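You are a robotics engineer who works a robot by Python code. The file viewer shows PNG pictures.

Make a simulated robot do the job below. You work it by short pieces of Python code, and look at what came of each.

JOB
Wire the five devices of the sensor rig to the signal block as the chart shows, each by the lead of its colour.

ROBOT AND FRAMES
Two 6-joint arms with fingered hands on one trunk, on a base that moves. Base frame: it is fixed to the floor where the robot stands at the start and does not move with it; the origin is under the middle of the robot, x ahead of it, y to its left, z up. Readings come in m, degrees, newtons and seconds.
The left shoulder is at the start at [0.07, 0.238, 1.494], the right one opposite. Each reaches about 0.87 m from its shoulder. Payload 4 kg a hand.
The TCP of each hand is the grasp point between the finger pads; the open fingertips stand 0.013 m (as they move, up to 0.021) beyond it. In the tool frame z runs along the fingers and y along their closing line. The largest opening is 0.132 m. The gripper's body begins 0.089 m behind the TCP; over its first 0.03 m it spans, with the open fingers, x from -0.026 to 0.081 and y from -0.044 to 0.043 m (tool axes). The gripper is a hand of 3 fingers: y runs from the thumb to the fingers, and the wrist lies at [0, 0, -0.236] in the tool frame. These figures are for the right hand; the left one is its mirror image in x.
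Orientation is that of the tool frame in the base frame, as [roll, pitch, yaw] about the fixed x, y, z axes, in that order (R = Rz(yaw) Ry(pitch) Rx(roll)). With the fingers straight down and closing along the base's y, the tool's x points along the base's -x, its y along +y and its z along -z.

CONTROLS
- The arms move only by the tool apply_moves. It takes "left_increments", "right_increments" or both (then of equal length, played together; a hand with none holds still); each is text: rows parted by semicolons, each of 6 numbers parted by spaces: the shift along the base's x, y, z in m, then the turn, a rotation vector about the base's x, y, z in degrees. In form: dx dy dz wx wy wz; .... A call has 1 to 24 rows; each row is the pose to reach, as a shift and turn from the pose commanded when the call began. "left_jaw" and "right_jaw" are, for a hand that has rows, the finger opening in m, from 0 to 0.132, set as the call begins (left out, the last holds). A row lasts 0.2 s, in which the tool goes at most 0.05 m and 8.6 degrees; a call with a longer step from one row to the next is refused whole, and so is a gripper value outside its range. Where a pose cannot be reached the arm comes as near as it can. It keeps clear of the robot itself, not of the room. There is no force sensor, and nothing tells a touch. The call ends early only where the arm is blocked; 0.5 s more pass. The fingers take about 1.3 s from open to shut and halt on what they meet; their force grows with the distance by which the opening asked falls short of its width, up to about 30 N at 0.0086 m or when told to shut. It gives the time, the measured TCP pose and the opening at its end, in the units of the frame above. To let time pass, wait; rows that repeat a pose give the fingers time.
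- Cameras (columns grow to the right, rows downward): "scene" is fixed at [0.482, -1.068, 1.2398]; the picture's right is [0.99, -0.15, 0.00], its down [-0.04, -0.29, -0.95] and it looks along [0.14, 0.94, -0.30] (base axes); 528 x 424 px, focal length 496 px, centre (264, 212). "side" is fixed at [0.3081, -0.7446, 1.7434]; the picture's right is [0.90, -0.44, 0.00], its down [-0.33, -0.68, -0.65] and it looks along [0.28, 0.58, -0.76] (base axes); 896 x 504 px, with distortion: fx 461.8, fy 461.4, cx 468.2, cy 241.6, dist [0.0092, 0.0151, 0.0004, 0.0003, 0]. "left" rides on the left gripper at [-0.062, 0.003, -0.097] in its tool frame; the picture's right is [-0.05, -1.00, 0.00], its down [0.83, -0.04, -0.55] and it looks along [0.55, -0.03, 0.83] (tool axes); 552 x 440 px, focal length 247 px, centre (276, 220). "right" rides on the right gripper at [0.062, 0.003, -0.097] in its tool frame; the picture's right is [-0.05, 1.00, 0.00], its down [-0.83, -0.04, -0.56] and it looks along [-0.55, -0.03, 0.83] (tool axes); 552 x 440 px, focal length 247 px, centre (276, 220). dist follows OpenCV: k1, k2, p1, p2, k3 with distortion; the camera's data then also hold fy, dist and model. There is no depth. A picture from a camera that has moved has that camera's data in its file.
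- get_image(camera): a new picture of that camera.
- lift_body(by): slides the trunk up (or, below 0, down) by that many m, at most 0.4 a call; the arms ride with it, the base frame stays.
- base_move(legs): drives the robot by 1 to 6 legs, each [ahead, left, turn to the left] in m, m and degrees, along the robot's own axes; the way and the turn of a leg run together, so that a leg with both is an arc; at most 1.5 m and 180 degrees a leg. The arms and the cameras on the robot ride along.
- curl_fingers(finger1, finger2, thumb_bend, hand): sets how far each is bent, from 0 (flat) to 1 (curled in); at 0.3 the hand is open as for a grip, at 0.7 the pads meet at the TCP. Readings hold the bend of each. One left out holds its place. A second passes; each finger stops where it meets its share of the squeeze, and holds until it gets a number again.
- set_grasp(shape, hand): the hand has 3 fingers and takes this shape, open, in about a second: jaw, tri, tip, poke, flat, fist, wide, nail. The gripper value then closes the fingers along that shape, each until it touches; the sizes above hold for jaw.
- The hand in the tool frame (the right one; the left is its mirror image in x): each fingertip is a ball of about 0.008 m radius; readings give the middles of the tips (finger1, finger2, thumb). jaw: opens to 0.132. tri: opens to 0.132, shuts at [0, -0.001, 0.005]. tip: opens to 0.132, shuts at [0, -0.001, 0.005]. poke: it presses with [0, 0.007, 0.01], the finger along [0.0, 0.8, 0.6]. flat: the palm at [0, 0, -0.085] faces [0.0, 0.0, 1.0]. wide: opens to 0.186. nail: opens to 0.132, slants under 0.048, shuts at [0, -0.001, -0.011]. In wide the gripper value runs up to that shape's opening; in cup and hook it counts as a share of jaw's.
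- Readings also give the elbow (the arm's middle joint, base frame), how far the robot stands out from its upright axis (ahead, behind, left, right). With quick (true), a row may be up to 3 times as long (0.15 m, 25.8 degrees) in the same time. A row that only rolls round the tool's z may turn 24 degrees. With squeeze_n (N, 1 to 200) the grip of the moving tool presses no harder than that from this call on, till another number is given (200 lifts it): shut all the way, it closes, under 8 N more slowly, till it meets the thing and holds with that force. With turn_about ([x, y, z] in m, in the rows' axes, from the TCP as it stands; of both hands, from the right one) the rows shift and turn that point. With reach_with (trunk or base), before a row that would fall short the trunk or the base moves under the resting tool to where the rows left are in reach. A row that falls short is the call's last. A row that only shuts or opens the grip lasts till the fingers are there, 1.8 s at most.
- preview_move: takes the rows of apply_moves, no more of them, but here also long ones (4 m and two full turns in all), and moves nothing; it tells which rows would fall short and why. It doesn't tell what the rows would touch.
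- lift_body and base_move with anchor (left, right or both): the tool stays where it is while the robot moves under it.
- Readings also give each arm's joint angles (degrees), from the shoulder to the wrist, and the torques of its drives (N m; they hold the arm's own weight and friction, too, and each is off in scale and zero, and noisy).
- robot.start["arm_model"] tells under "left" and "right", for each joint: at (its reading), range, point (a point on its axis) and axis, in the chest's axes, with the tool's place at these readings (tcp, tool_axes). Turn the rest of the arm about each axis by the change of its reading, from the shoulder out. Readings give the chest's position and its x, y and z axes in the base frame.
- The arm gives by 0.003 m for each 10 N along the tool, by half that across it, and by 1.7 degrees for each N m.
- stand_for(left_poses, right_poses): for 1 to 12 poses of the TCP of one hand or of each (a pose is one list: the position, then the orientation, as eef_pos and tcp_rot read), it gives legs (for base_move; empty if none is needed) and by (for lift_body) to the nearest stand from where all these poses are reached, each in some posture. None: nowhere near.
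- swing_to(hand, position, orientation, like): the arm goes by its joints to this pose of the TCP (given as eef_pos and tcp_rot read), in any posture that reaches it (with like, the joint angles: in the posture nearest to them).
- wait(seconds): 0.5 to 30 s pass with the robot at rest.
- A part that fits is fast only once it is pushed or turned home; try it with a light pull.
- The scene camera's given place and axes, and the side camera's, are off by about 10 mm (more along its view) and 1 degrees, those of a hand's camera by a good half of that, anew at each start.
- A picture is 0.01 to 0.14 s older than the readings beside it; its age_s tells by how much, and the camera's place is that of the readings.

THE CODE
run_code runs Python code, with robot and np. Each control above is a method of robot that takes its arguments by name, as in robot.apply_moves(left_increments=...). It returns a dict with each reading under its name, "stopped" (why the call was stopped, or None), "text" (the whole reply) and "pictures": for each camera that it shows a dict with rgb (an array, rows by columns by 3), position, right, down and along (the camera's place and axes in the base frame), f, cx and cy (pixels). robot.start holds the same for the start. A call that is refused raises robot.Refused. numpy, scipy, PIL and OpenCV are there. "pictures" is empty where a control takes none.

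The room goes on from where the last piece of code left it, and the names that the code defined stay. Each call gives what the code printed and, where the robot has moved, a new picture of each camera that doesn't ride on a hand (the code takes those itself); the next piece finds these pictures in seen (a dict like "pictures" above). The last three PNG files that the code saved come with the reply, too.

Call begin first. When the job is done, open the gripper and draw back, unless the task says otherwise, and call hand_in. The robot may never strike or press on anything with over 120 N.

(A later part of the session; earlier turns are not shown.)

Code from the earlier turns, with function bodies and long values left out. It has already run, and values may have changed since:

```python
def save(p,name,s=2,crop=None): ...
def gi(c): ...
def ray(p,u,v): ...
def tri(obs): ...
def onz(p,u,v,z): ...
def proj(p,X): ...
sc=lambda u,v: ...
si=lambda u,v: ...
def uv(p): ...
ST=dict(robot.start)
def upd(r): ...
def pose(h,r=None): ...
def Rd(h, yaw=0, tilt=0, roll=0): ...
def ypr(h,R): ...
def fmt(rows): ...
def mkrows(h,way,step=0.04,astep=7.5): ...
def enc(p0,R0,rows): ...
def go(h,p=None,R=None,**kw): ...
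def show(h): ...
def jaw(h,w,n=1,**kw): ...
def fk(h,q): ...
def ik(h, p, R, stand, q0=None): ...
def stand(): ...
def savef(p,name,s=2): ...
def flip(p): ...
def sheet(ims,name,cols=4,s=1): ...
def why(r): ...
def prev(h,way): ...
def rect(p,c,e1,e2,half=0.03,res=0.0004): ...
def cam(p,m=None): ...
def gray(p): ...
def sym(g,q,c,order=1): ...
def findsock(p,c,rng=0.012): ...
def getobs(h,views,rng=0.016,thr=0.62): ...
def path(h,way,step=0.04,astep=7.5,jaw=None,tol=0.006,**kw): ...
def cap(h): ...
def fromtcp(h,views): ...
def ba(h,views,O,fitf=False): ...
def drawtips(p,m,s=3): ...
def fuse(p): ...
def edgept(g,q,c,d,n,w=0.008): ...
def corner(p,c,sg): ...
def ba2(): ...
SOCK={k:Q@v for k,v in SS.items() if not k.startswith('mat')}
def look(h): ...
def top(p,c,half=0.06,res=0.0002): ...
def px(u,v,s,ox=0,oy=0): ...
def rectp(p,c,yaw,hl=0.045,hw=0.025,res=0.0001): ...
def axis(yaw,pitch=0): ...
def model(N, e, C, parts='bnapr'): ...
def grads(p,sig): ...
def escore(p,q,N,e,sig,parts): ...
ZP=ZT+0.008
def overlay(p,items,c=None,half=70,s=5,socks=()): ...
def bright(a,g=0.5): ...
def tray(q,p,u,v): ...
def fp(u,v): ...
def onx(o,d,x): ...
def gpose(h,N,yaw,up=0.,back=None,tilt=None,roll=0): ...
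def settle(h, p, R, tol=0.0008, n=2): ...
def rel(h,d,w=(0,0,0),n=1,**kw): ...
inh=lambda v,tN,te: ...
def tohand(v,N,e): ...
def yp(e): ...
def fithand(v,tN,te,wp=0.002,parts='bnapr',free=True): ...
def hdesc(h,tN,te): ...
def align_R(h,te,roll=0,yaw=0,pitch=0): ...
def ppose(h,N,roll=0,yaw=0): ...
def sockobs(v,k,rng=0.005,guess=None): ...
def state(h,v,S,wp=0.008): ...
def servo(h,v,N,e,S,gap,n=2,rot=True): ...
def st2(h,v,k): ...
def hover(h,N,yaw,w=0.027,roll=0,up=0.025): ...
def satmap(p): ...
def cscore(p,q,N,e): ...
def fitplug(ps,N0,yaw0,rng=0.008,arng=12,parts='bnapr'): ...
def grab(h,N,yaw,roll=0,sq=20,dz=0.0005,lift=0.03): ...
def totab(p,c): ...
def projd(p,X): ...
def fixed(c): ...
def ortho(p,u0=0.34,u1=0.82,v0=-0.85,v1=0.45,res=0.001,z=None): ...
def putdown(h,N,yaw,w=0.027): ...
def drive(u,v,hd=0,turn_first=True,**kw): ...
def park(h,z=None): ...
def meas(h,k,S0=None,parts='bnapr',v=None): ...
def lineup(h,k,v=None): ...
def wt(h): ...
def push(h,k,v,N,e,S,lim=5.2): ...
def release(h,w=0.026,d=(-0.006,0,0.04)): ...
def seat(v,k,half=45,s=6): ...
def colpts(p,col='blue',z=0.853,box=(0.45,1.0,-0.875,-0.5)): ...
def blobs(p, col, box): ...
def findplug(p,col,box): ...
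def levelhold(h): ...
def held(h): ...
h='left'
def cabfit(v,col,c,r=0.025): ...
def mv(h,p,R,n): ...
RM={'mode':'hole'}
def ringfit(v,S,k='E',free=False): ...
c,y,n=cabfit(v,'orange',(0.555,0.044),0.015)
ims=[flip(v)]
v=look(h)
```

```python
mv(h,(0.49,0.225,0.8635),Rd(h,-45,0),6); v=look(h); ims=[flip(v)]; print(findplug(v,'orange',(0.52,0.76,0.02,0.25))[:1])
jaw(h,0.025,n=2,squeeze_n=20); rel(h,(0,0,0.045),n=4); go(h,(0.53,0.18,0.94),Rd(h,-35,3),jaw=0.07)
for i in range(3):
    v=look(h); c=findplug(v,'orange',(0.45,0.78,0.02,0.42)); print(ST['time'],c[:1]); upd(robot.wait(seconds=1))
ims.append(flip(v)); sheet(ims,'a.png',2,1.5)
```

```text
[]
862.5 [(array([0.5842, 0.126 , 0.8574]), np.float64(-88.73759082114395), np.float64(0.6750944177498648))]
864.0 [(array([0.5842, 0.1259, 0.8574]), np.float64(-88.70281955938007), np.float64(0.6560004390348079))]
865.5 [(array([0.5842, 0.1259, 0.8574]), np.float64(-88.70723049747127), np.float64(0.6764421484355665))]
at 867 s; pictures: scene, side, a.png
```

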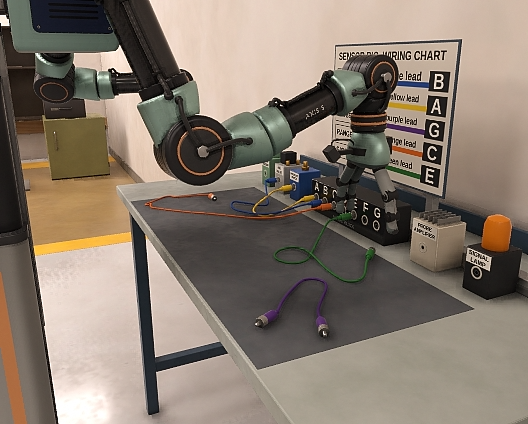

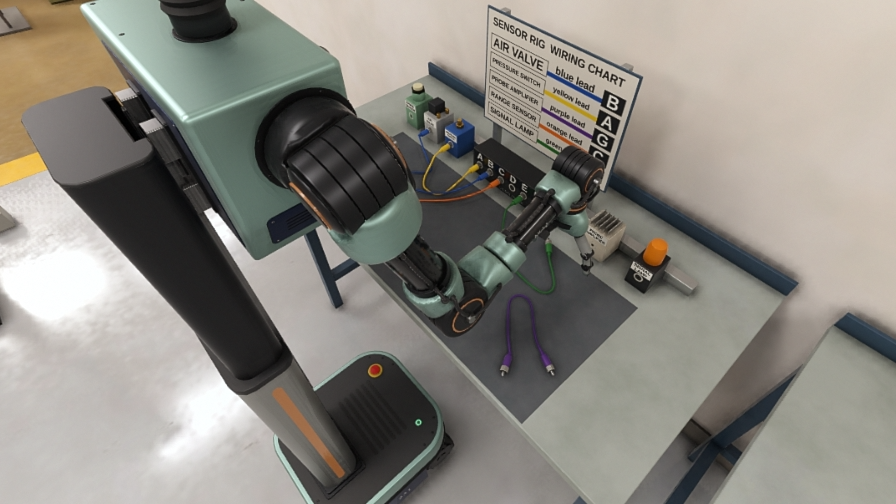

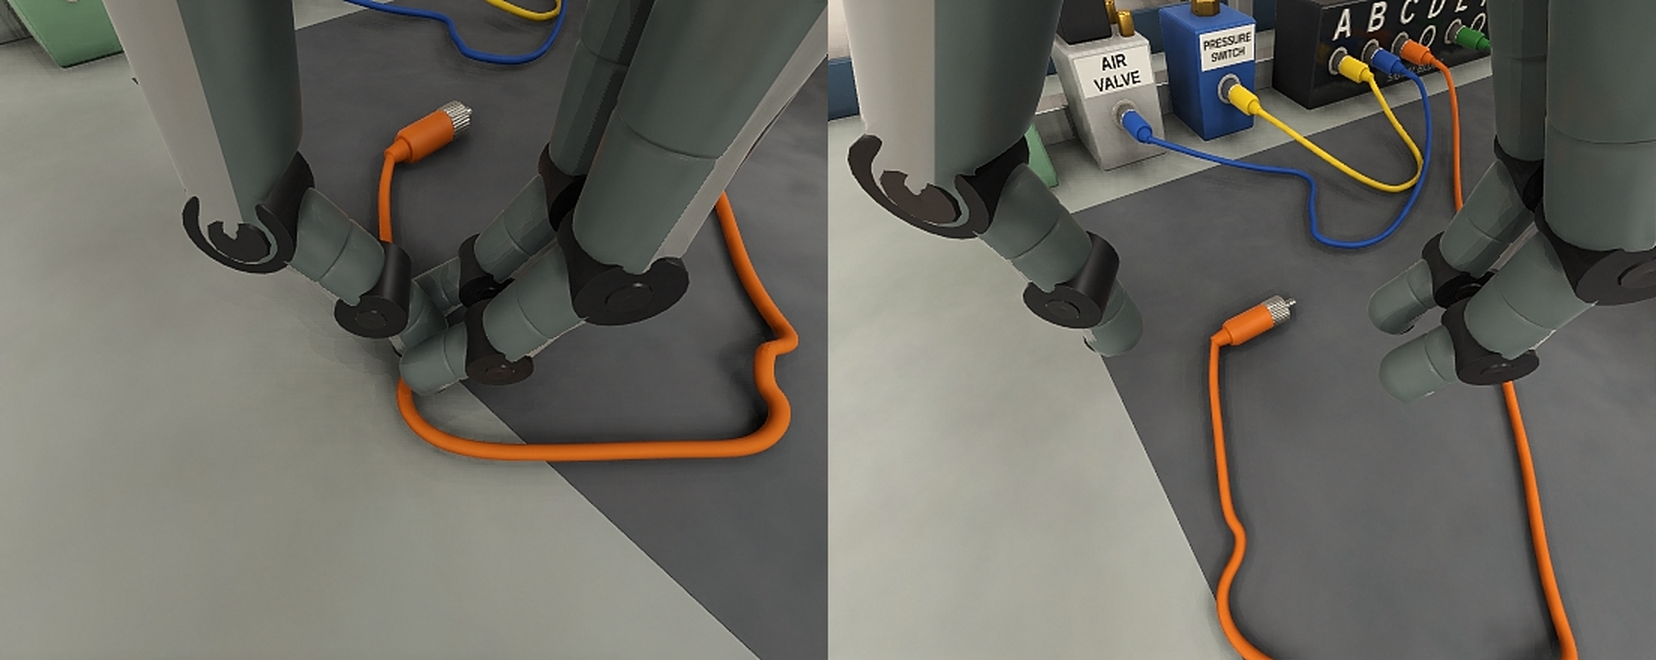

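```python
N=np.array([0.5842,0.1259,ZP]); yaw=-88.7
st=(0.14,-0.03,-15,1.417)
p,R=gpose(h,N,yaw,0.0); print(ik(h,p,R,st,q0=[0,10,0,100,10,-95,-160]))
print(ik(h,SOCK['range']-[0.02,0,-0.005],Rd(h,0,2.5),st,q0=[30,10,0,50,10,-85,-90]))
go(h,(0.60,0.06,0.96),Rd(h,-35,3),jaw=0.04)
drive(0.14,-0.03,-15,turn_first=False)
show(h); show('right')
ok=go(h,(0.584,0.15,0.93),Rd(h,-85,2))
r=hover(h,N,yaw); show(h)
save(overlay(r[3],[(r[0],axis(r[1]))],half=90),'a.png',1)
```

```text
(array([  -6.,   12.,    0.,  101.,   14.,  -94., -161.]), np.float64(0.0), array([0.28, 0.25, 1.1 ]))
(array([ 25.,  20.,   0.,  63.,  18., -88., -84.]), np.float64(0.0), array([0.45, 0.25, 1.16]))
stand [  0.1383  -0.0318 -15.1422   1.4175]
left [0.626  0.1172 0.96  ] [-49.9   2.9   0.2] open 0.0399 q [3.1, 8.4, 0.0, 110.0, 10.5, -110.3, -121.2] t 871.1
right [ 0.5417 -0.4155  0.9717] [-15.1   2.9  -0.1] open 0.1172 q [13.2, 6.1, 0.0, 99.8, 6.4, -109.9, -88.8] t 871.1
hover fit [0.5834 0.1265 0.8574] -90.3 0.69
left [0.5824 0.149  0.8878] [-88.3   2.4  -0.3] open 0.0276 q [-6.9, 13.1, 0.0, 106.6, 15.5, -98.5, -159.2] t 874.2
at 874 s; pictures: scene, side, a.png
```

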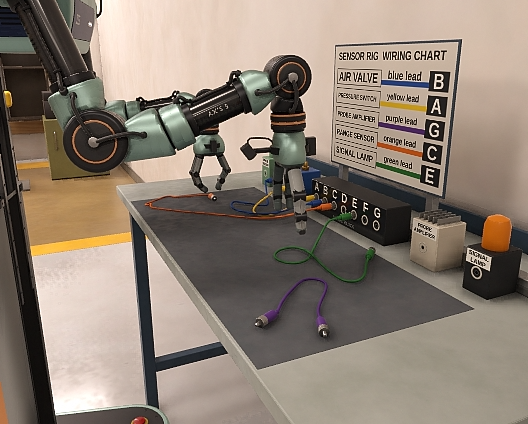

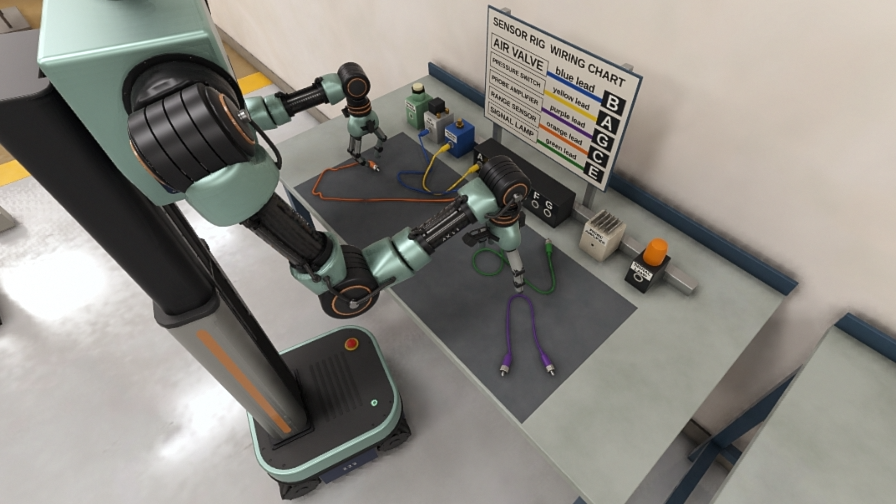

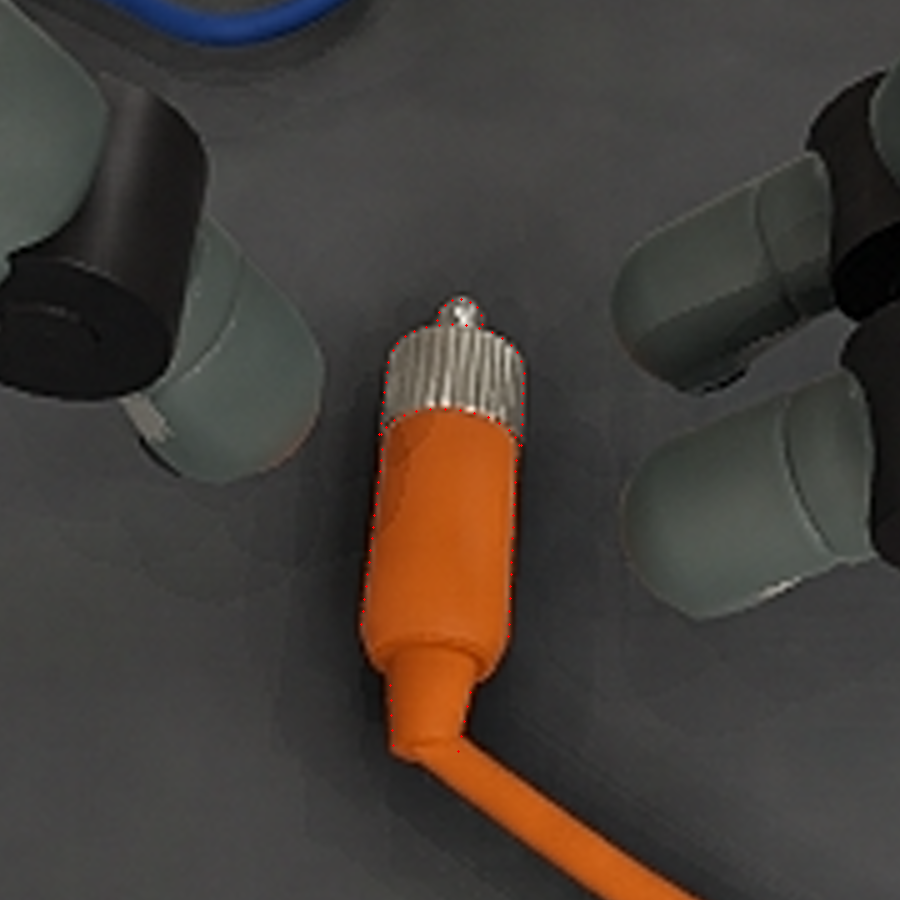

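```python
BACK=0.0226
v=grab(h,r[0],r[1],sq=26)
if v is not None and held(h):
    import shutil; shutil.copy('g.png','h.png')
    levelhold(h); RM['mode']='hole'
    k='range';p,R=ppose(h,SOCK[k]-[0.04,0,0])
    ok=path(h,[((0.64,0.21,0.90),Rd(h,-30,2)),(p,R)],astep=8,step=0.028)
    x=lineup(h,k,look(h)); v,N,e,S=x
    if np.abs((S-N)[1:]).max()<0.0013: ok=push(h,k,*x)
    else: save(overlay(v,[(N,e)],socks=[S],half=60),'g.png',1)
```

```text
low fit [0.5842 0.1264 0.8574] -90.5 0.67 [7.33, 2.1, -0.35, 5.55, 0.04, 0.32, -0.26]
down err [-0.   1.   1.2] plug (array([24.1,  1. , -8.5]), array([ 0.5, -2.1])) 0.65 [7.59, 2.37, -0.52, 5.31, -0.04, 0.42, -0.28]
shut (array([24.8,  1.5, -7.8]), array([ 2.4, -0.5])) 0.47 0.0118 [[-0.0115, 0.012, 0.0047], [0.0123, 0.0114, 0.0041], [0.0, -0.013, 0.0026]]
lifted (array([25.2,  1.6, -8.2]), array([ 2.6, -0.3])) 0.45 0.0118 [[-0.0115, 0.012, 0.0047], [0.0123, 0.0114, 0.0041], [0.0, -0.013, 0.0026]]
 ring [ 0.7 -0.1] 9.4 hand [24.7  1.4 -7.7] [ 2.3 -0.2] 0.43 | nut-sock [-40.8   0.4  -0.6] [-0.   1.7] | open 0.0118 tq 13.09 5.35 -0.03 0.4
 ring [0.1 0.8] 8.1 hand [24.7  1.5 -7.7] [ 2.4 -0.2] 0.42 | nut-sock [-21.5   0.2   0.6] [0.1 0.2] | open 0.0118 tq 14.48 5.49 -0.01 0.3
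 ring [-0.8  0.7] 7.0 hand [24.7  1.5 -7.6] [ 2.4 -0.1] 0.43 | nut-sock [-13.    0.3   0.8] [0.1 0.3] | open 0.0118 tq 15.28 5.11 -0.07 0.36
 ring [-0.3  0.3] 5.0 hand [24.5  1.5 -8.1] [ 2.4 -1.1] 0.43 | nut-sock [-7.2  0.1  0.3] [-0. -1.] | open 0.0118 tq 18.72 6.2 -0.22 1.4
 ring [0.6 0.2] 2.4 hand [24.3  1.7 -8. ] [ 2.8 -0.9] 0.42 | nut-sock [-5.2  0.2 -0.2] [ 0.4 -0.9] | open 0.0118 tq 21.18 6.95 -0.26 2.65
 ring [-0.8  0.1] 2.2 hand [24.4  1.6 -8.2] [ 2.7 -1.1] 0.39 | nut-sock [-0.4 -0.4 -1.1] [ 0.3 -1.1] | open 0.0118 tq 21.39 7.31 -0.17 2.9
 ring [-0.1  0.4] 2.1 hand [24.4  1.5 -6.9] [2.5 1.5] 0.38 | nut-sock [ 0.1 -0.2  0.4] [0.1 1.4] | open 0.0117 tq 22.28 7.37 -0.31 3.01
over 0.005379897433030186
 ring [0.  0.5] 1.9 hand [24.6  1.6 -7.4] [2.6 0.5] 0.38 | nut-sock [ 0.3 -0.2  0.4] [0.3 0.8] | open 0.0117 tq 18.71 6.23 -0.09 1.38
 ring [0.2 0.1] 2.1 hand [24.9  1.6 -7.1] [2.5 1.1] 0.39 | nut-sock [-0.1 -0.2  0.9] [0.2 1.8] | open 0.0117 tq 12.95 4.47 0.24 -1.13
unloaded -0.91
HOME
at 896 s; pictures: scene, side, h.png, g.png
```

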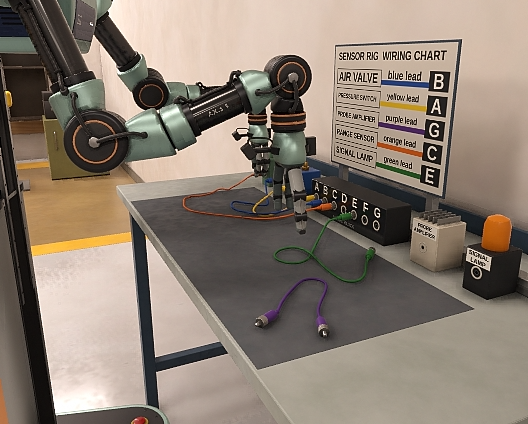

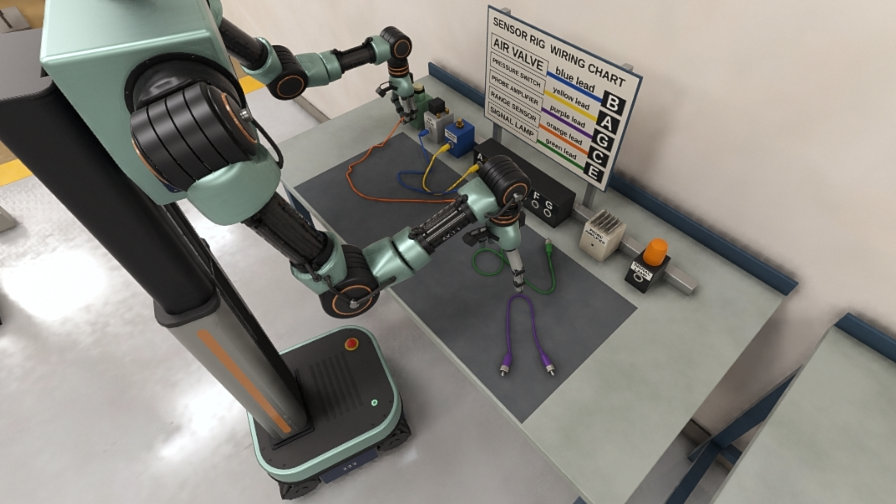

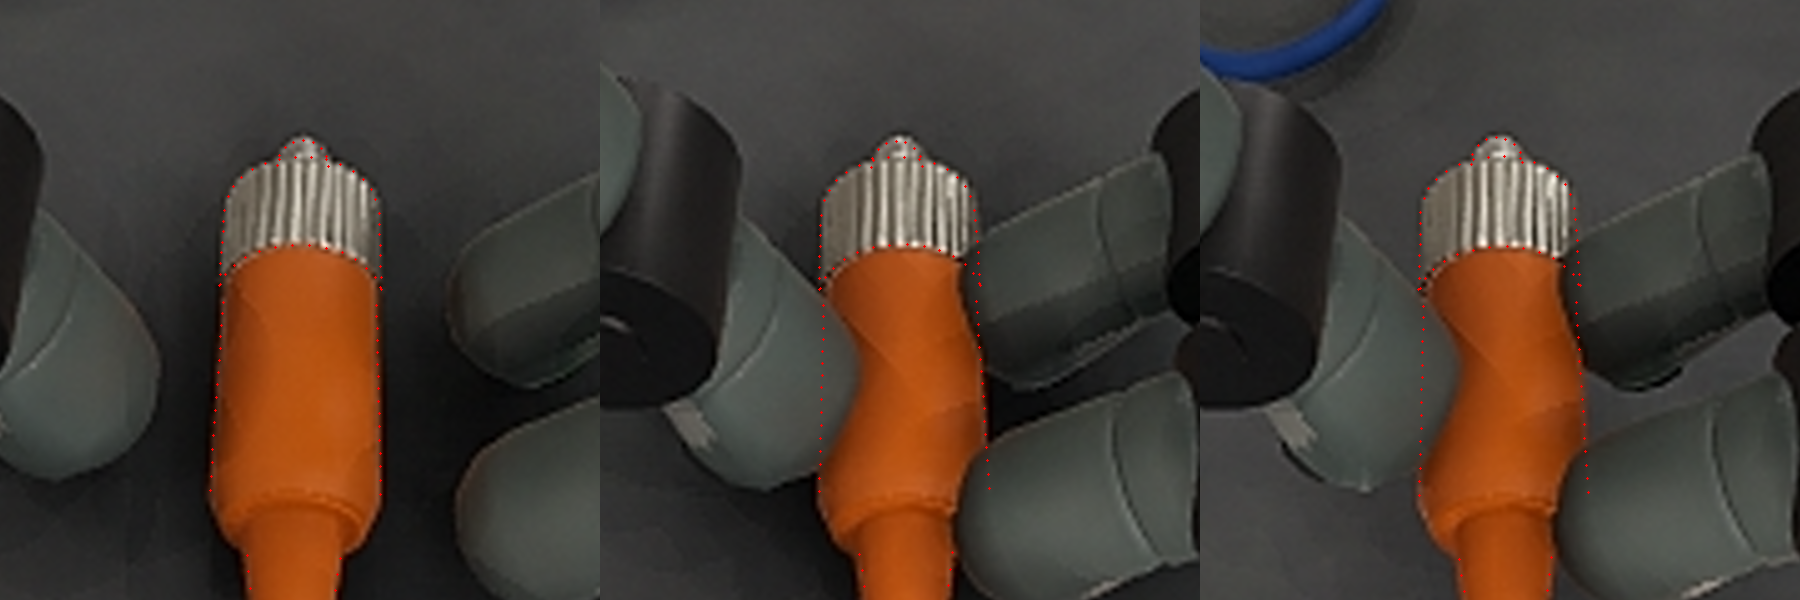

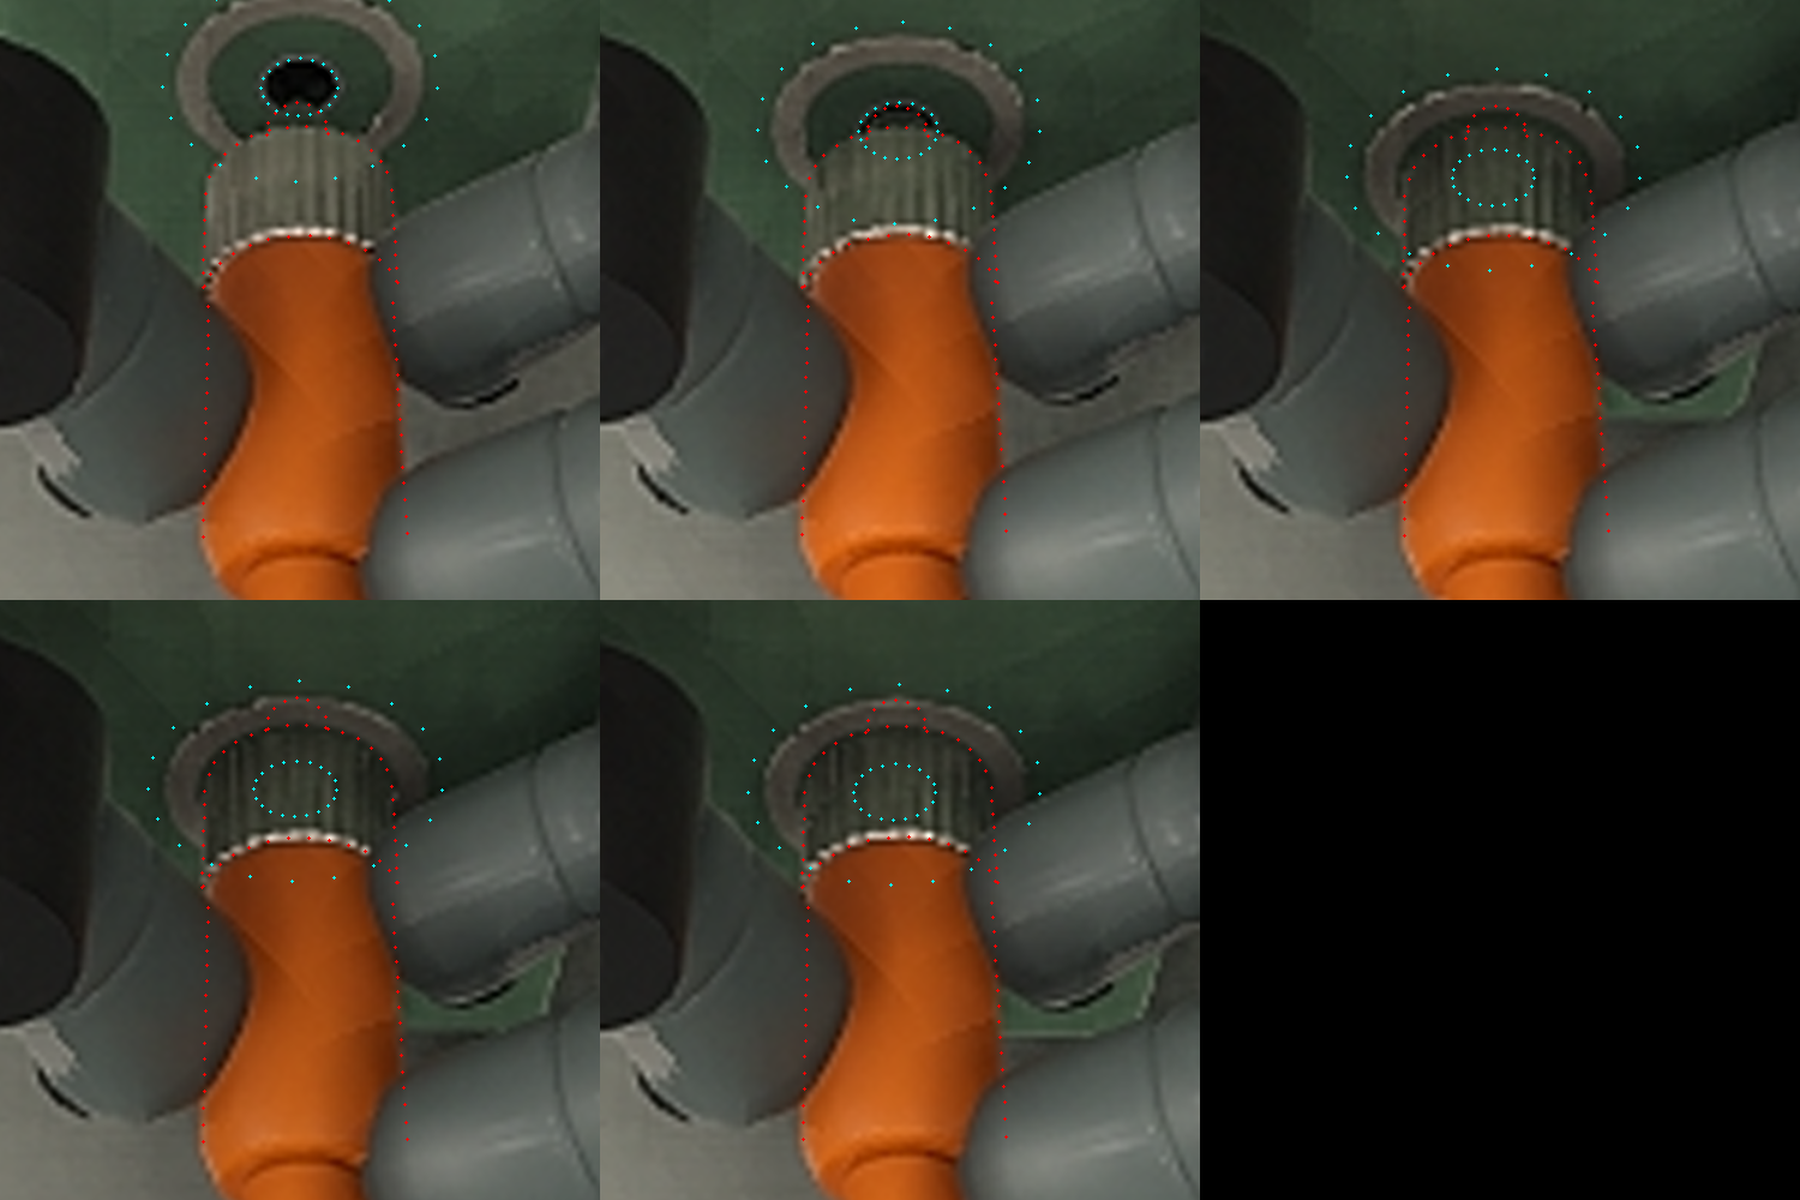

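```python
release(h); v=look(h); a=seat(v,'range')
go(h,(0.68,0.22,0.96),None,jaw=0.08); park('left')
drive(0.17,-0.215,0,turn_first=True)
drive(0.19,-0.215,0)
h='right'; show('left'); show(h)
go(h,(0.66,-0.45,0.96),Rd(h,25,3),jaw=0.09)
v=look(h); show(h)
c=findplug(v,'green',(0.66,0.78,-0.47,-0.33)); print(c)
save(a,'a.png',1); save(flip(v),'b.png',1.5); save(ortho(v,0.5,0.85,-0.68,-0.2,0.0006),'c.png',1)
```

```text
range seat: gap -1.2 mm yaw 1.1 pitch 5.6 score 0.64 [-0.6  0.6  0. ]
stand [ 0.1716 -0.2166 -0.4422  1.4166]
stand [ 0.1895 -0.2126 -0.2422  1.417 ]
left [0.6793 0.053  0.9698] [-0.1  2.8 -0.1] open 0.0779 q [12.9, 5.8, 0.0, 100.1, 6.1, -109.8, -89.0] t 906.5
right [ 0.6791 -0.4822  0.9714] [-0.   2.8 -0.1] open 0.1172 q [13.2, 6.1, 0.0, 99.8, 6.3, -109.9, -88.8] t 906.5
right [ 0.658  -0.4499  0.9603] [24.7  3.1  0.4] open 0.0886 q [9.5, 1.3, 0.0, 102.6, 3.0, -109.4, -113.9] t 908.3
[]
at 908 s; pictures: scene, side, a.png, b.png, c.png
```

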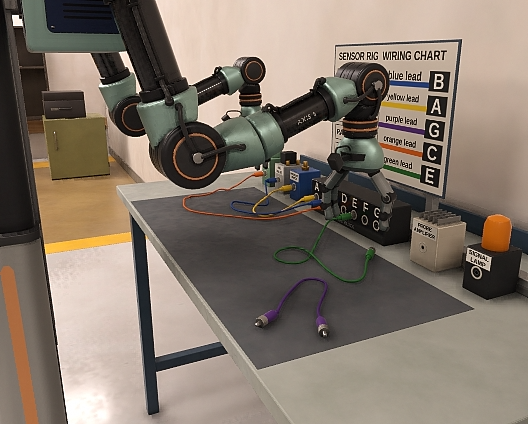

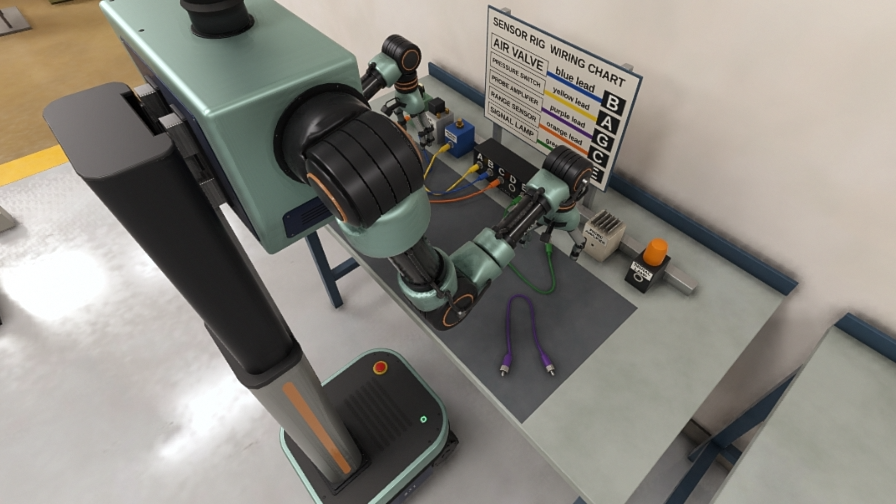

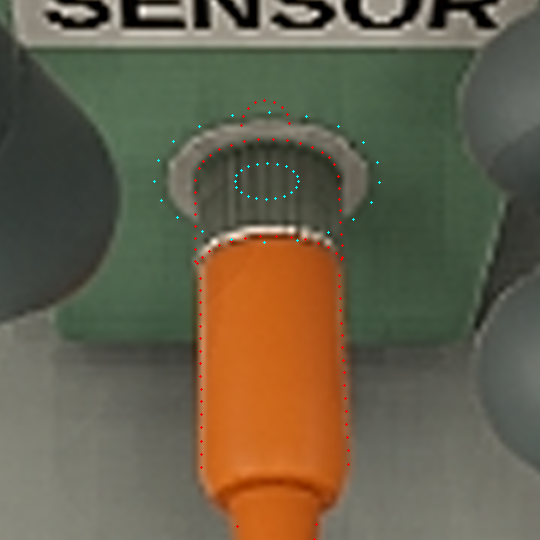

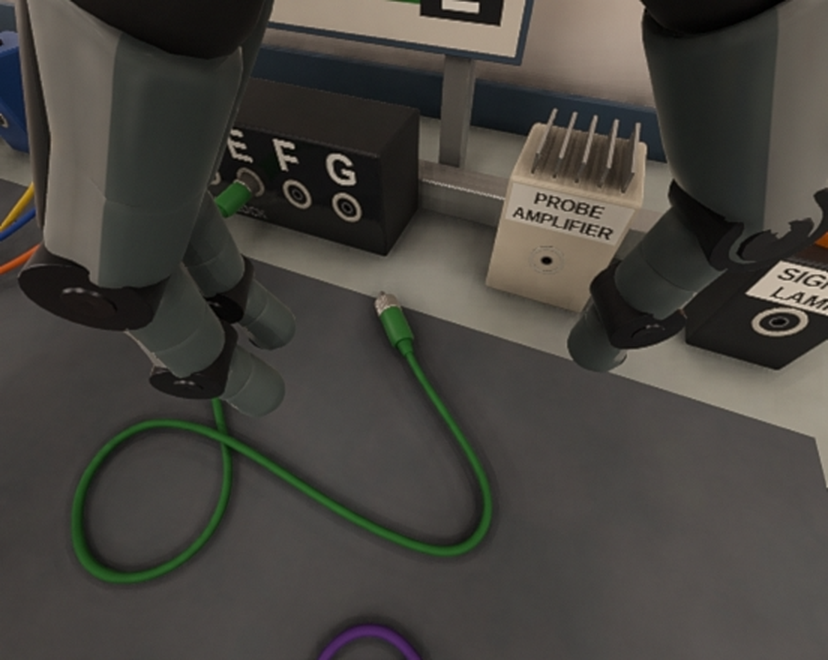

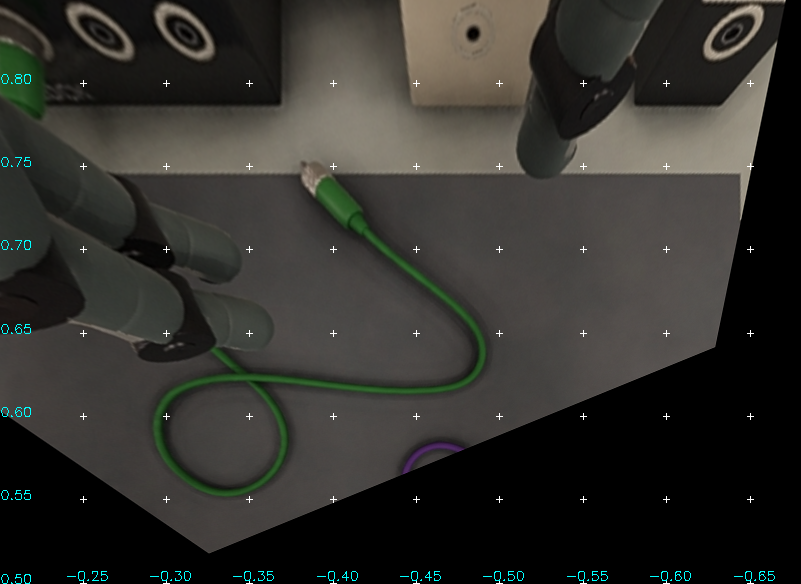

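```python
N,yaw,s=fitplug([v],np.array([0.747,-0.387,ZP]),42,0.005,12); print(N,yaw,s)
print(ik(h,*gpose(h,N,yaw,0),stand()))
go(h,(0.70,-0.41,0.94),Rd(h,42,2.5),jaw=0.025)
r=hover(h,N,yaw,w=0.025); show(h)
save(overlay(r[3],[(r[0],axis(r[1]))],half=90),'a.png',1); save(flip(r[3]),'b.png',1.5)
```

```text
[ 0.7451 -0.3874  0.8574] 43.249146657538255 0.4492722775827776
(array([  23.,   -5.,    0.,   66.,   -3.,  -87., -132.]), np.float64(0.0), array([ 0.41, -0.42,  1.13]))
hover fit [ 0.7455 -0.3877  0.8574] 43.1 0.44
right [ 0.7279 -0.4005  0.8868] [43.3  2.9 -0.2] open 0.0262 q [20.7, -5.6, 0.0, 73.7, -3.5, -92.0, -131.7] t 910.9
at 911 s; pictures: scene, side, a.png, b.png
```

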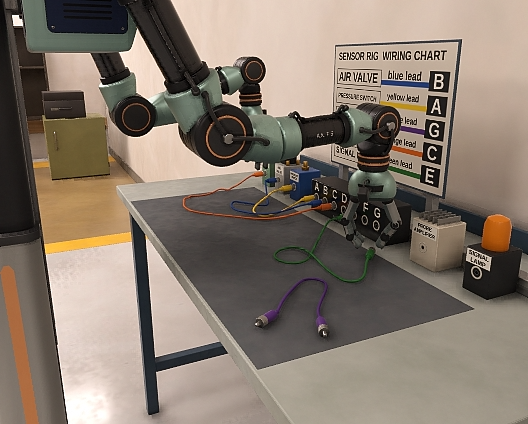

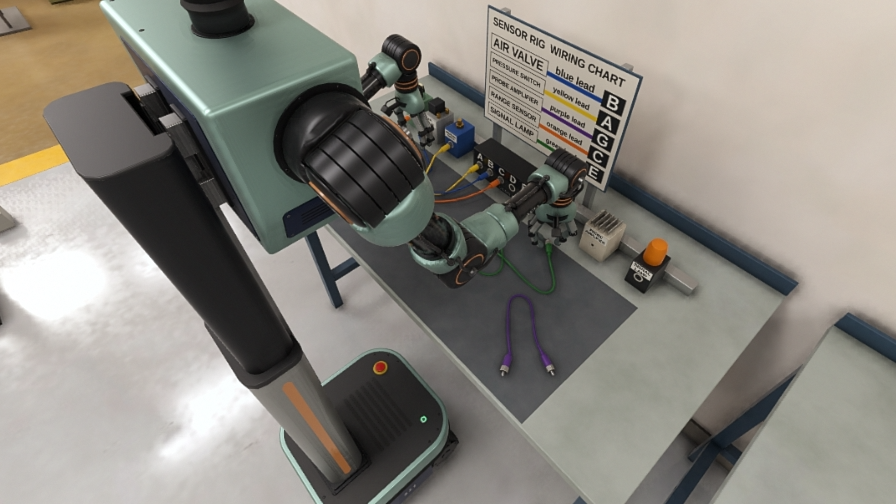

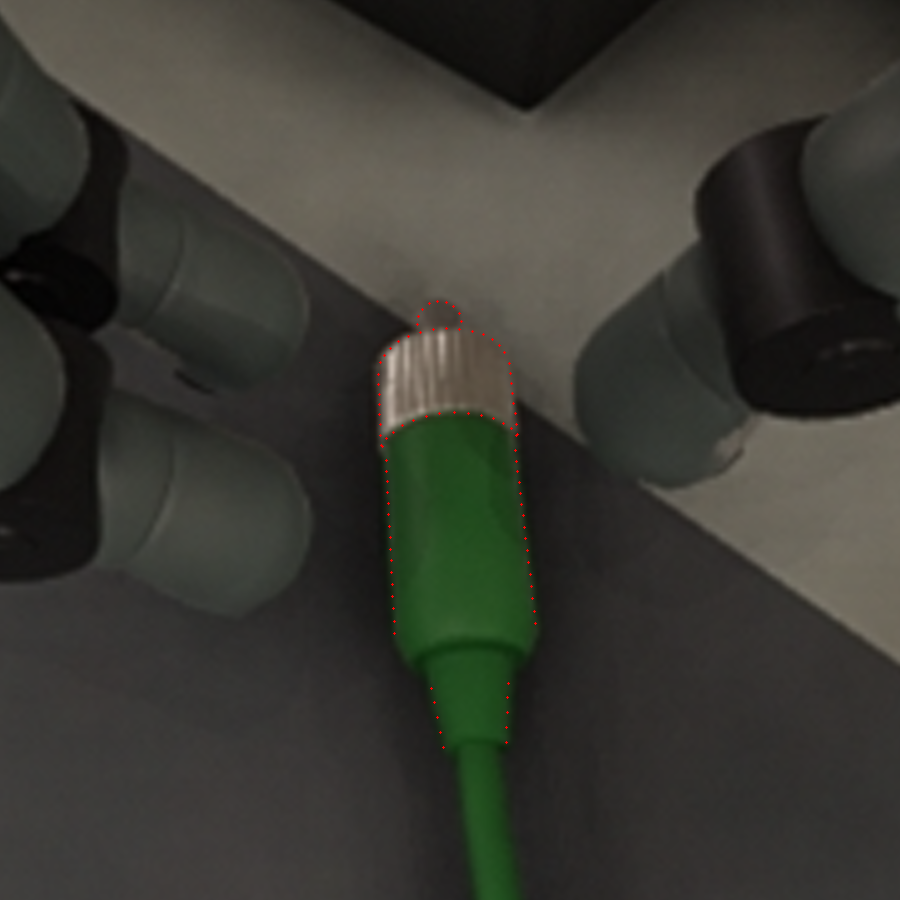

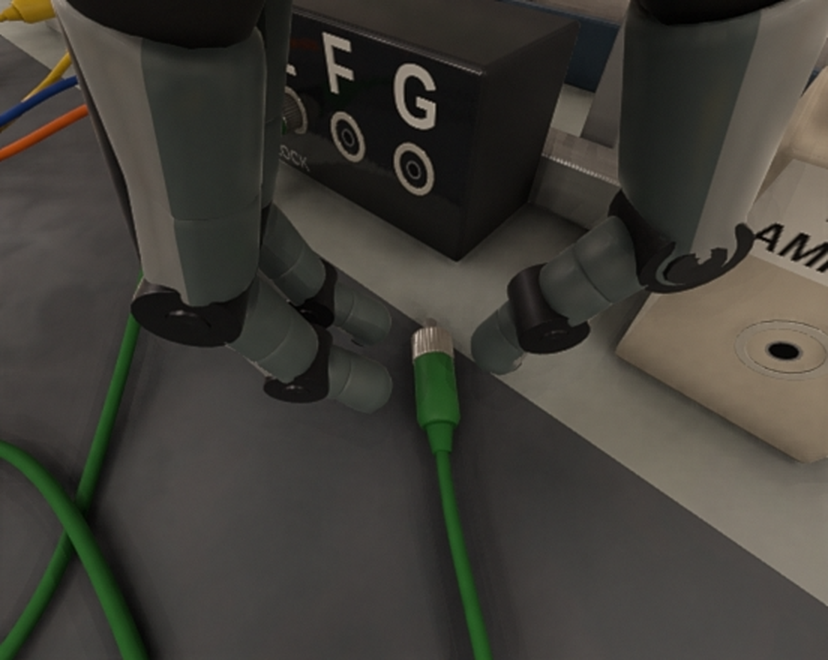

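```python
BACK=0.0226
v=grab(h,r[0],r[1],sq=26)
if v is not None and held(h):
    shutil.copy('g.png','h.png')
    levelhold(h); RM['mode']='hole'
    k='lamp';p,R=ppose(h,SOCK[k]-[0.04,0,0])
    ok=path(h,[((0.715,-0.41,0.97),Rd(h,15,2.5)),((0.72,-0.47,0.99),Rd(h,0,2.5)),((0.72,-0.56,0.96),Rd(h,0,2.5)),(p,R)],astep=8,step=0.028)
    x=lineup(h,k,look(h)); v,N,e,S=x
    if np.abs((S-N)[1:]).max()<0.0013: ok=push(h,k,*x)
    else: save(overlay(v,[(N,e)],socks=[S],half=60),'g.png',1)
```

```text
low fit [ 0.7458 -0.3882  0.8574] 43.2 0.44 [11.71, -1.7, 0.0, 5.96, -0.03, 0.14, 0.03]
down err [0.4 0.3 0.7] plug (array([20.6, -0.1, -8. ]), array([-0.1, -2.6])) 0.47 [11.58, -1.17, 0.06, 5.06, -0.15, 0.33, 0.02]
down err [ 0.4 -0.5  1.2] plug (array([22.7,  0.1, -8.6]), array([ 0.1, -2.6])) 0.47 [11.14, -1.12, 0.16, 5.0, -0.08, 0.12, 0.03]
shut (array([22.7, -0.6, -7.7]), array([-2. , -2.1])) 0.33 0.013 [[0.0125, 0.0124, 0.0044], [-0.0118, 0.0121, 0.0049], [0.0002, -0.0129, 0.0029]]
lifted (array([22.9, -1.2, -8.4]), array([-2.5, -2.4])) 0.31 0.0122 [[0.0116, 0.0125, 0.0046], [-0.0118, 0.0121, 0.0049], [0.0, -0.0141, 0.0032]]
 ring [0.3 0.1] 6.6 hand [23.1 -1.5 -7.7] [-3.2 -0. ] 0.32 | nut-sock [-40.5   0.7  -2.4] [-0.7  2.1] | open 0.0117 tq 11.97 5.95 -0.03 0.12
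 ring [-0.5 -0.6] 5.8 hand [23.1 -1.4 -7.7] [-3.2 -0.1] 0.38 | nut-sock [-20.7   0.4   1.3] [ 0.  -0.1] | open 0.0117 tq 13.46 5.32 -0.09 0.2
 ring [-0.3 -0.3] 4.9 hand [23.1 -1.5 -8. ] [-3.4 -0.9] 0.36 | nut-sock [-13.9  -0.    0.9] [-0.2 -0.9] | open 0.0117 tq 13.41 5.31 -0.1 0.15
 ring [ 0.8 -0.7] 4.4 hand [22.9 -1.6 -8.6] [-3.8 -1.6] 0.34 | nut-sock [-7.9 -0.3  0.9] [-0.6 -1.7] | open 0.0109 tq 15.26 6.46 0.01 0.97
 ring [ 0.3 -0.1] 4.2 hand [22.6 -1.7 -8.3] [-4.1 -1.3] 0.34 | nut-sock [-5.6 -0.   0.8] [-0.9 -1.5] | open 0.0109 tq 17.95 7.56 0.24 2.22
 ring [-0.   0.4] 4.4 hand [22.3 -1.6 -7.9] [-3.8 -0.5] 0.34 | nut-sock [-4.  -0.2  0.4] [-0.8 -1. ] | open 0.0109 tq 19.23 8.23 0.33 3.23
 ring [ 0.7 -0.8] 2.8 hand [22.2 -1.6 -8.1] [-3.8 -0.6] 0.27 | nut-sock [-0.4 -0.1  0.6] [-0.6 -1. ] | open 0.011 tq 19.33 7.85 0.42 2.99
 ring [ 0.6 -0.8] 2.9 hand [22.1 -1.5 -8.1] [-3.6 -1. ] 0.27 | nut-sock [-0.3 -0.   0.5] [-0.4 -1.5] | open 0.011 tq 19.57 8.08 0.28 3.35
over 0.008758506861289365
 ring [ 0.7 -0.5] 3.0 hand [22.8 -1.8 -8.3] [-3.8 -1.2] 0.28 | nut-sock [-0.3 -0.   0.7] [-0.6 -1. ] | open 0.0115 tq 13.38 5.7 0.1 0.08
 ring [ 0.9 -0.6] 2.9 hand [22.9 -1.9 -8.4] [-3.9 -1.4] 0.27 | nut-sock [-0.6 -0.1  0.6] [-0.7 -1.2] | open 0.0115 tq 12.21 4.77 -0.19 -0.46
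unloaded 0.57
HOME
at 937 s; pictures: scene, side, h.png, g.png
```

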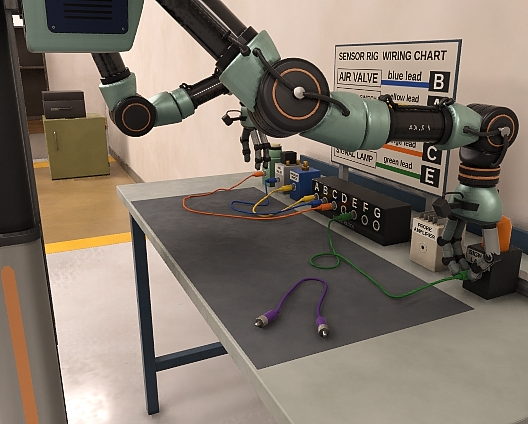

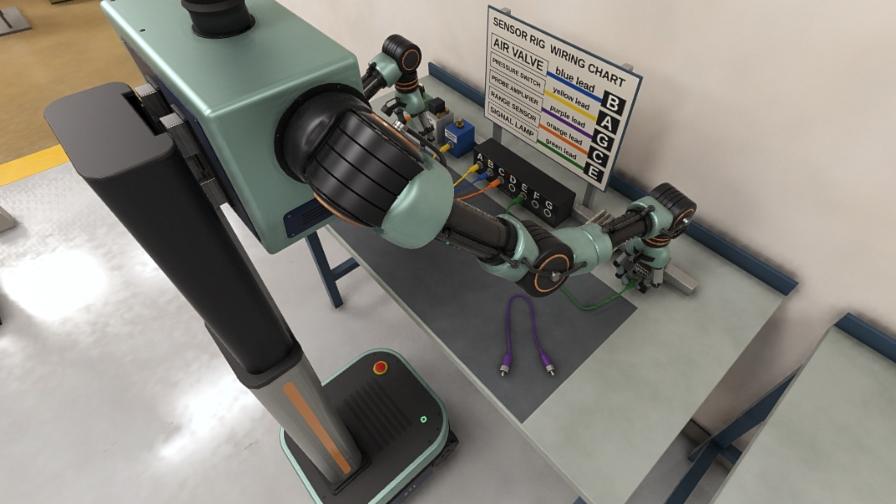

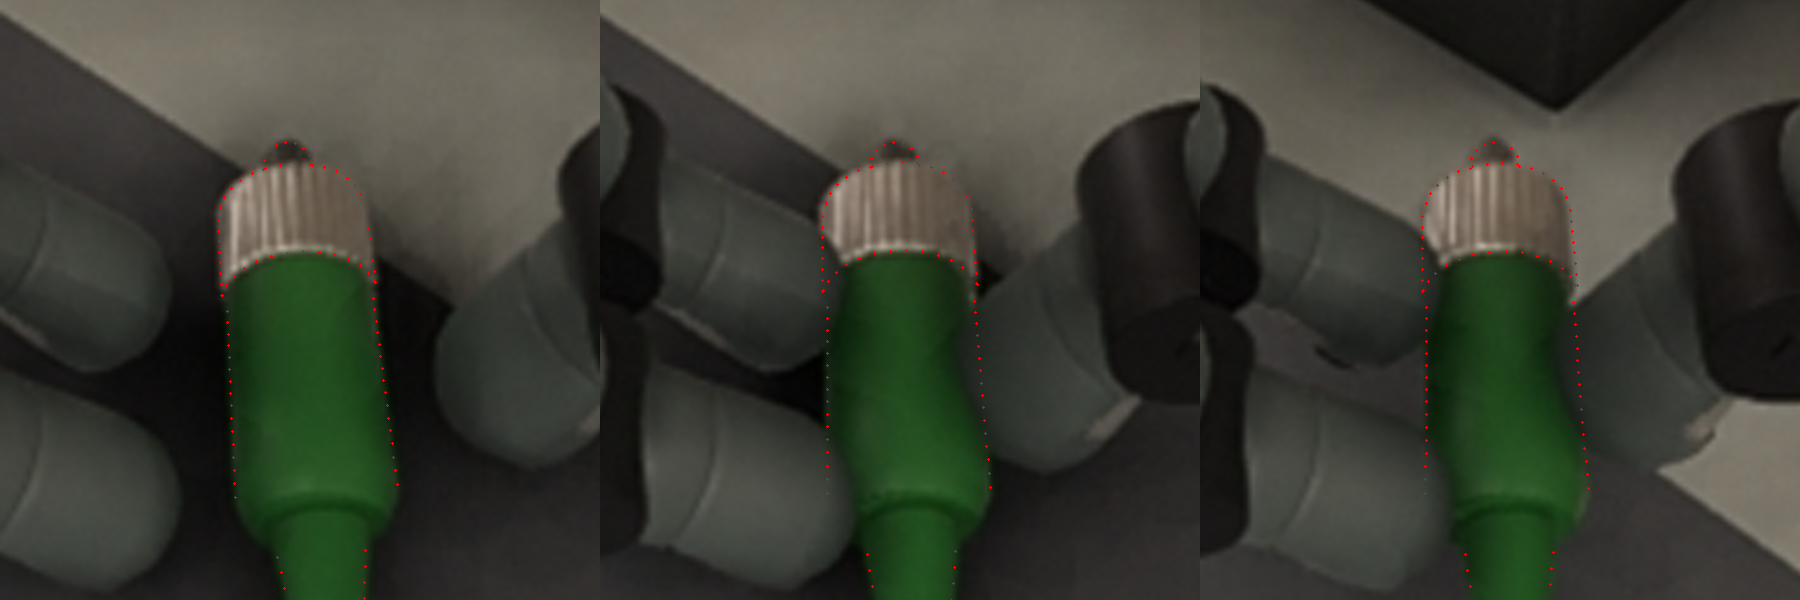

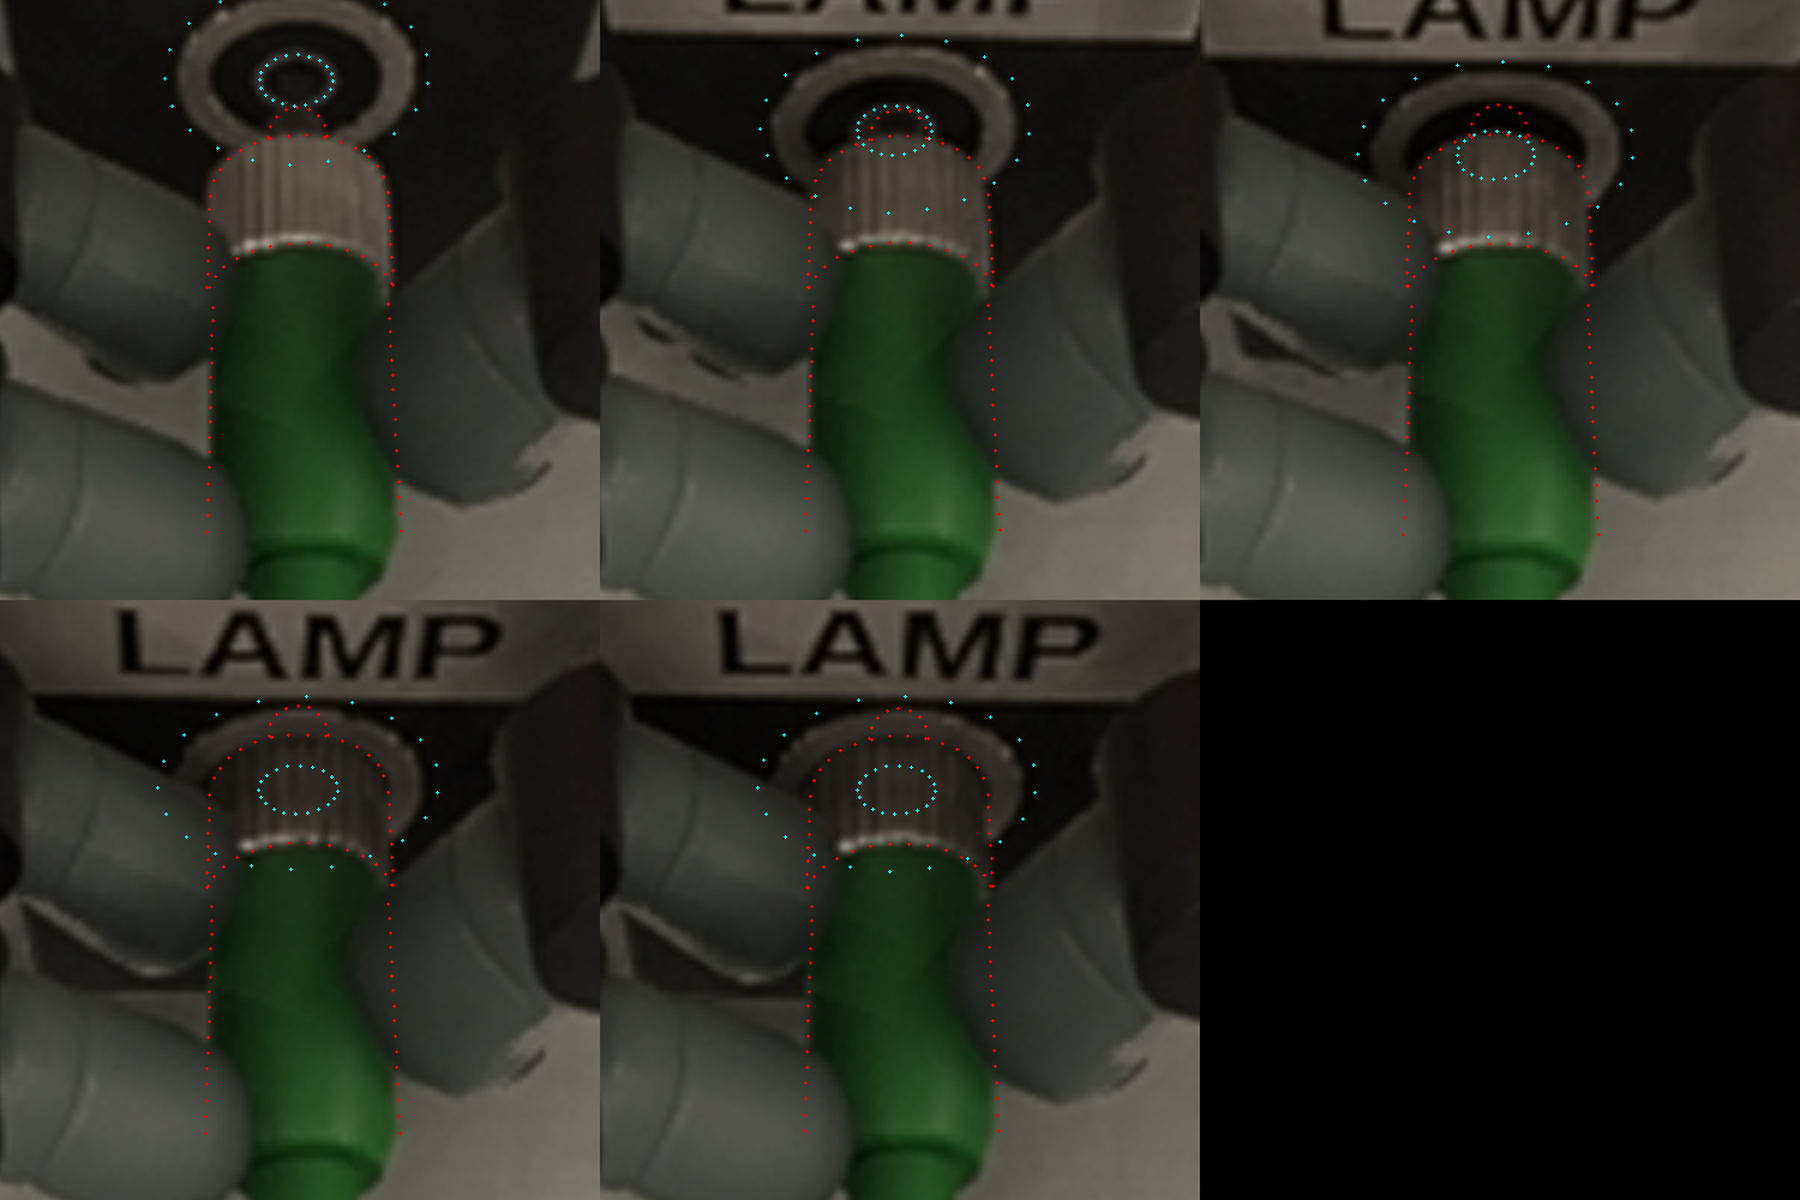

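```python
rel(h,(-0.0045,0,0),n=3); v,N,e,S=meas(h,k,parts='bnar'); rel(h,(0.003,0,0),n=2); v,N,e,S=meas(h,k,parts='bnar')
release(h); v=look(h); a=seat(v,'lamp')
go(h,(0.68,-0.56,0.97),Rd(h,0,3),jaw=0.09)
drive(0.06,-0.31,0)
go(h,(0.53,-0.56,0.97),Rd(h,-110,0))
v=look(h); show(h)
c=findplug(v,'purple',(0.37,0.56,-0.70,-0.50)); print(c)
save(a,'a.png',1); save(flip(v),'b.png',1.5); save(ortho(v,0.33,0.7,-0.75,-0.38,0.0006),'c.png',1)
```

```text
ring [-0.1 -0.9] 2.8 hand [23.  -1.2 -8.6] [-3.6 -1.6] 0.25 | nut-sock [-0.9 -0.   1.4] [-0.3 -1.3] | open 0.0107 tq 12.34 4.87 -0.36 -0.98
 ring [-0.  -0.8] 2.9 hand [24.  -4.  -7.6] [-7.4 -0.9] 0.25 | nut-sock [ 0.  -2.5  2.8] [-4.1 -0.8] | open 0.0101 tq 13.21 5.36 -0.15 0.14
lamp seat: gap -0.7 mm yaw -0.3 pitch 1.6 score 0.49 [-0.  0.  0.]
stand [ 0.0584 -0.3109  0.0578  1.4176]
right [ 0.532  -0.5588  0.9694] [-110.     0.3    0. ] open 0.0864 q [12.7, 1.5, 0.0, 100.2, 1.4, -112.9, 20.1] t 950.5
[(array([ 0.4888, -0.6216,  0.8574]), np.float64(-112.25848740433914), np.float64(0.48241695297423137))]
at 950 s; pictures: scene, side, a.png, b.png, c.png
```

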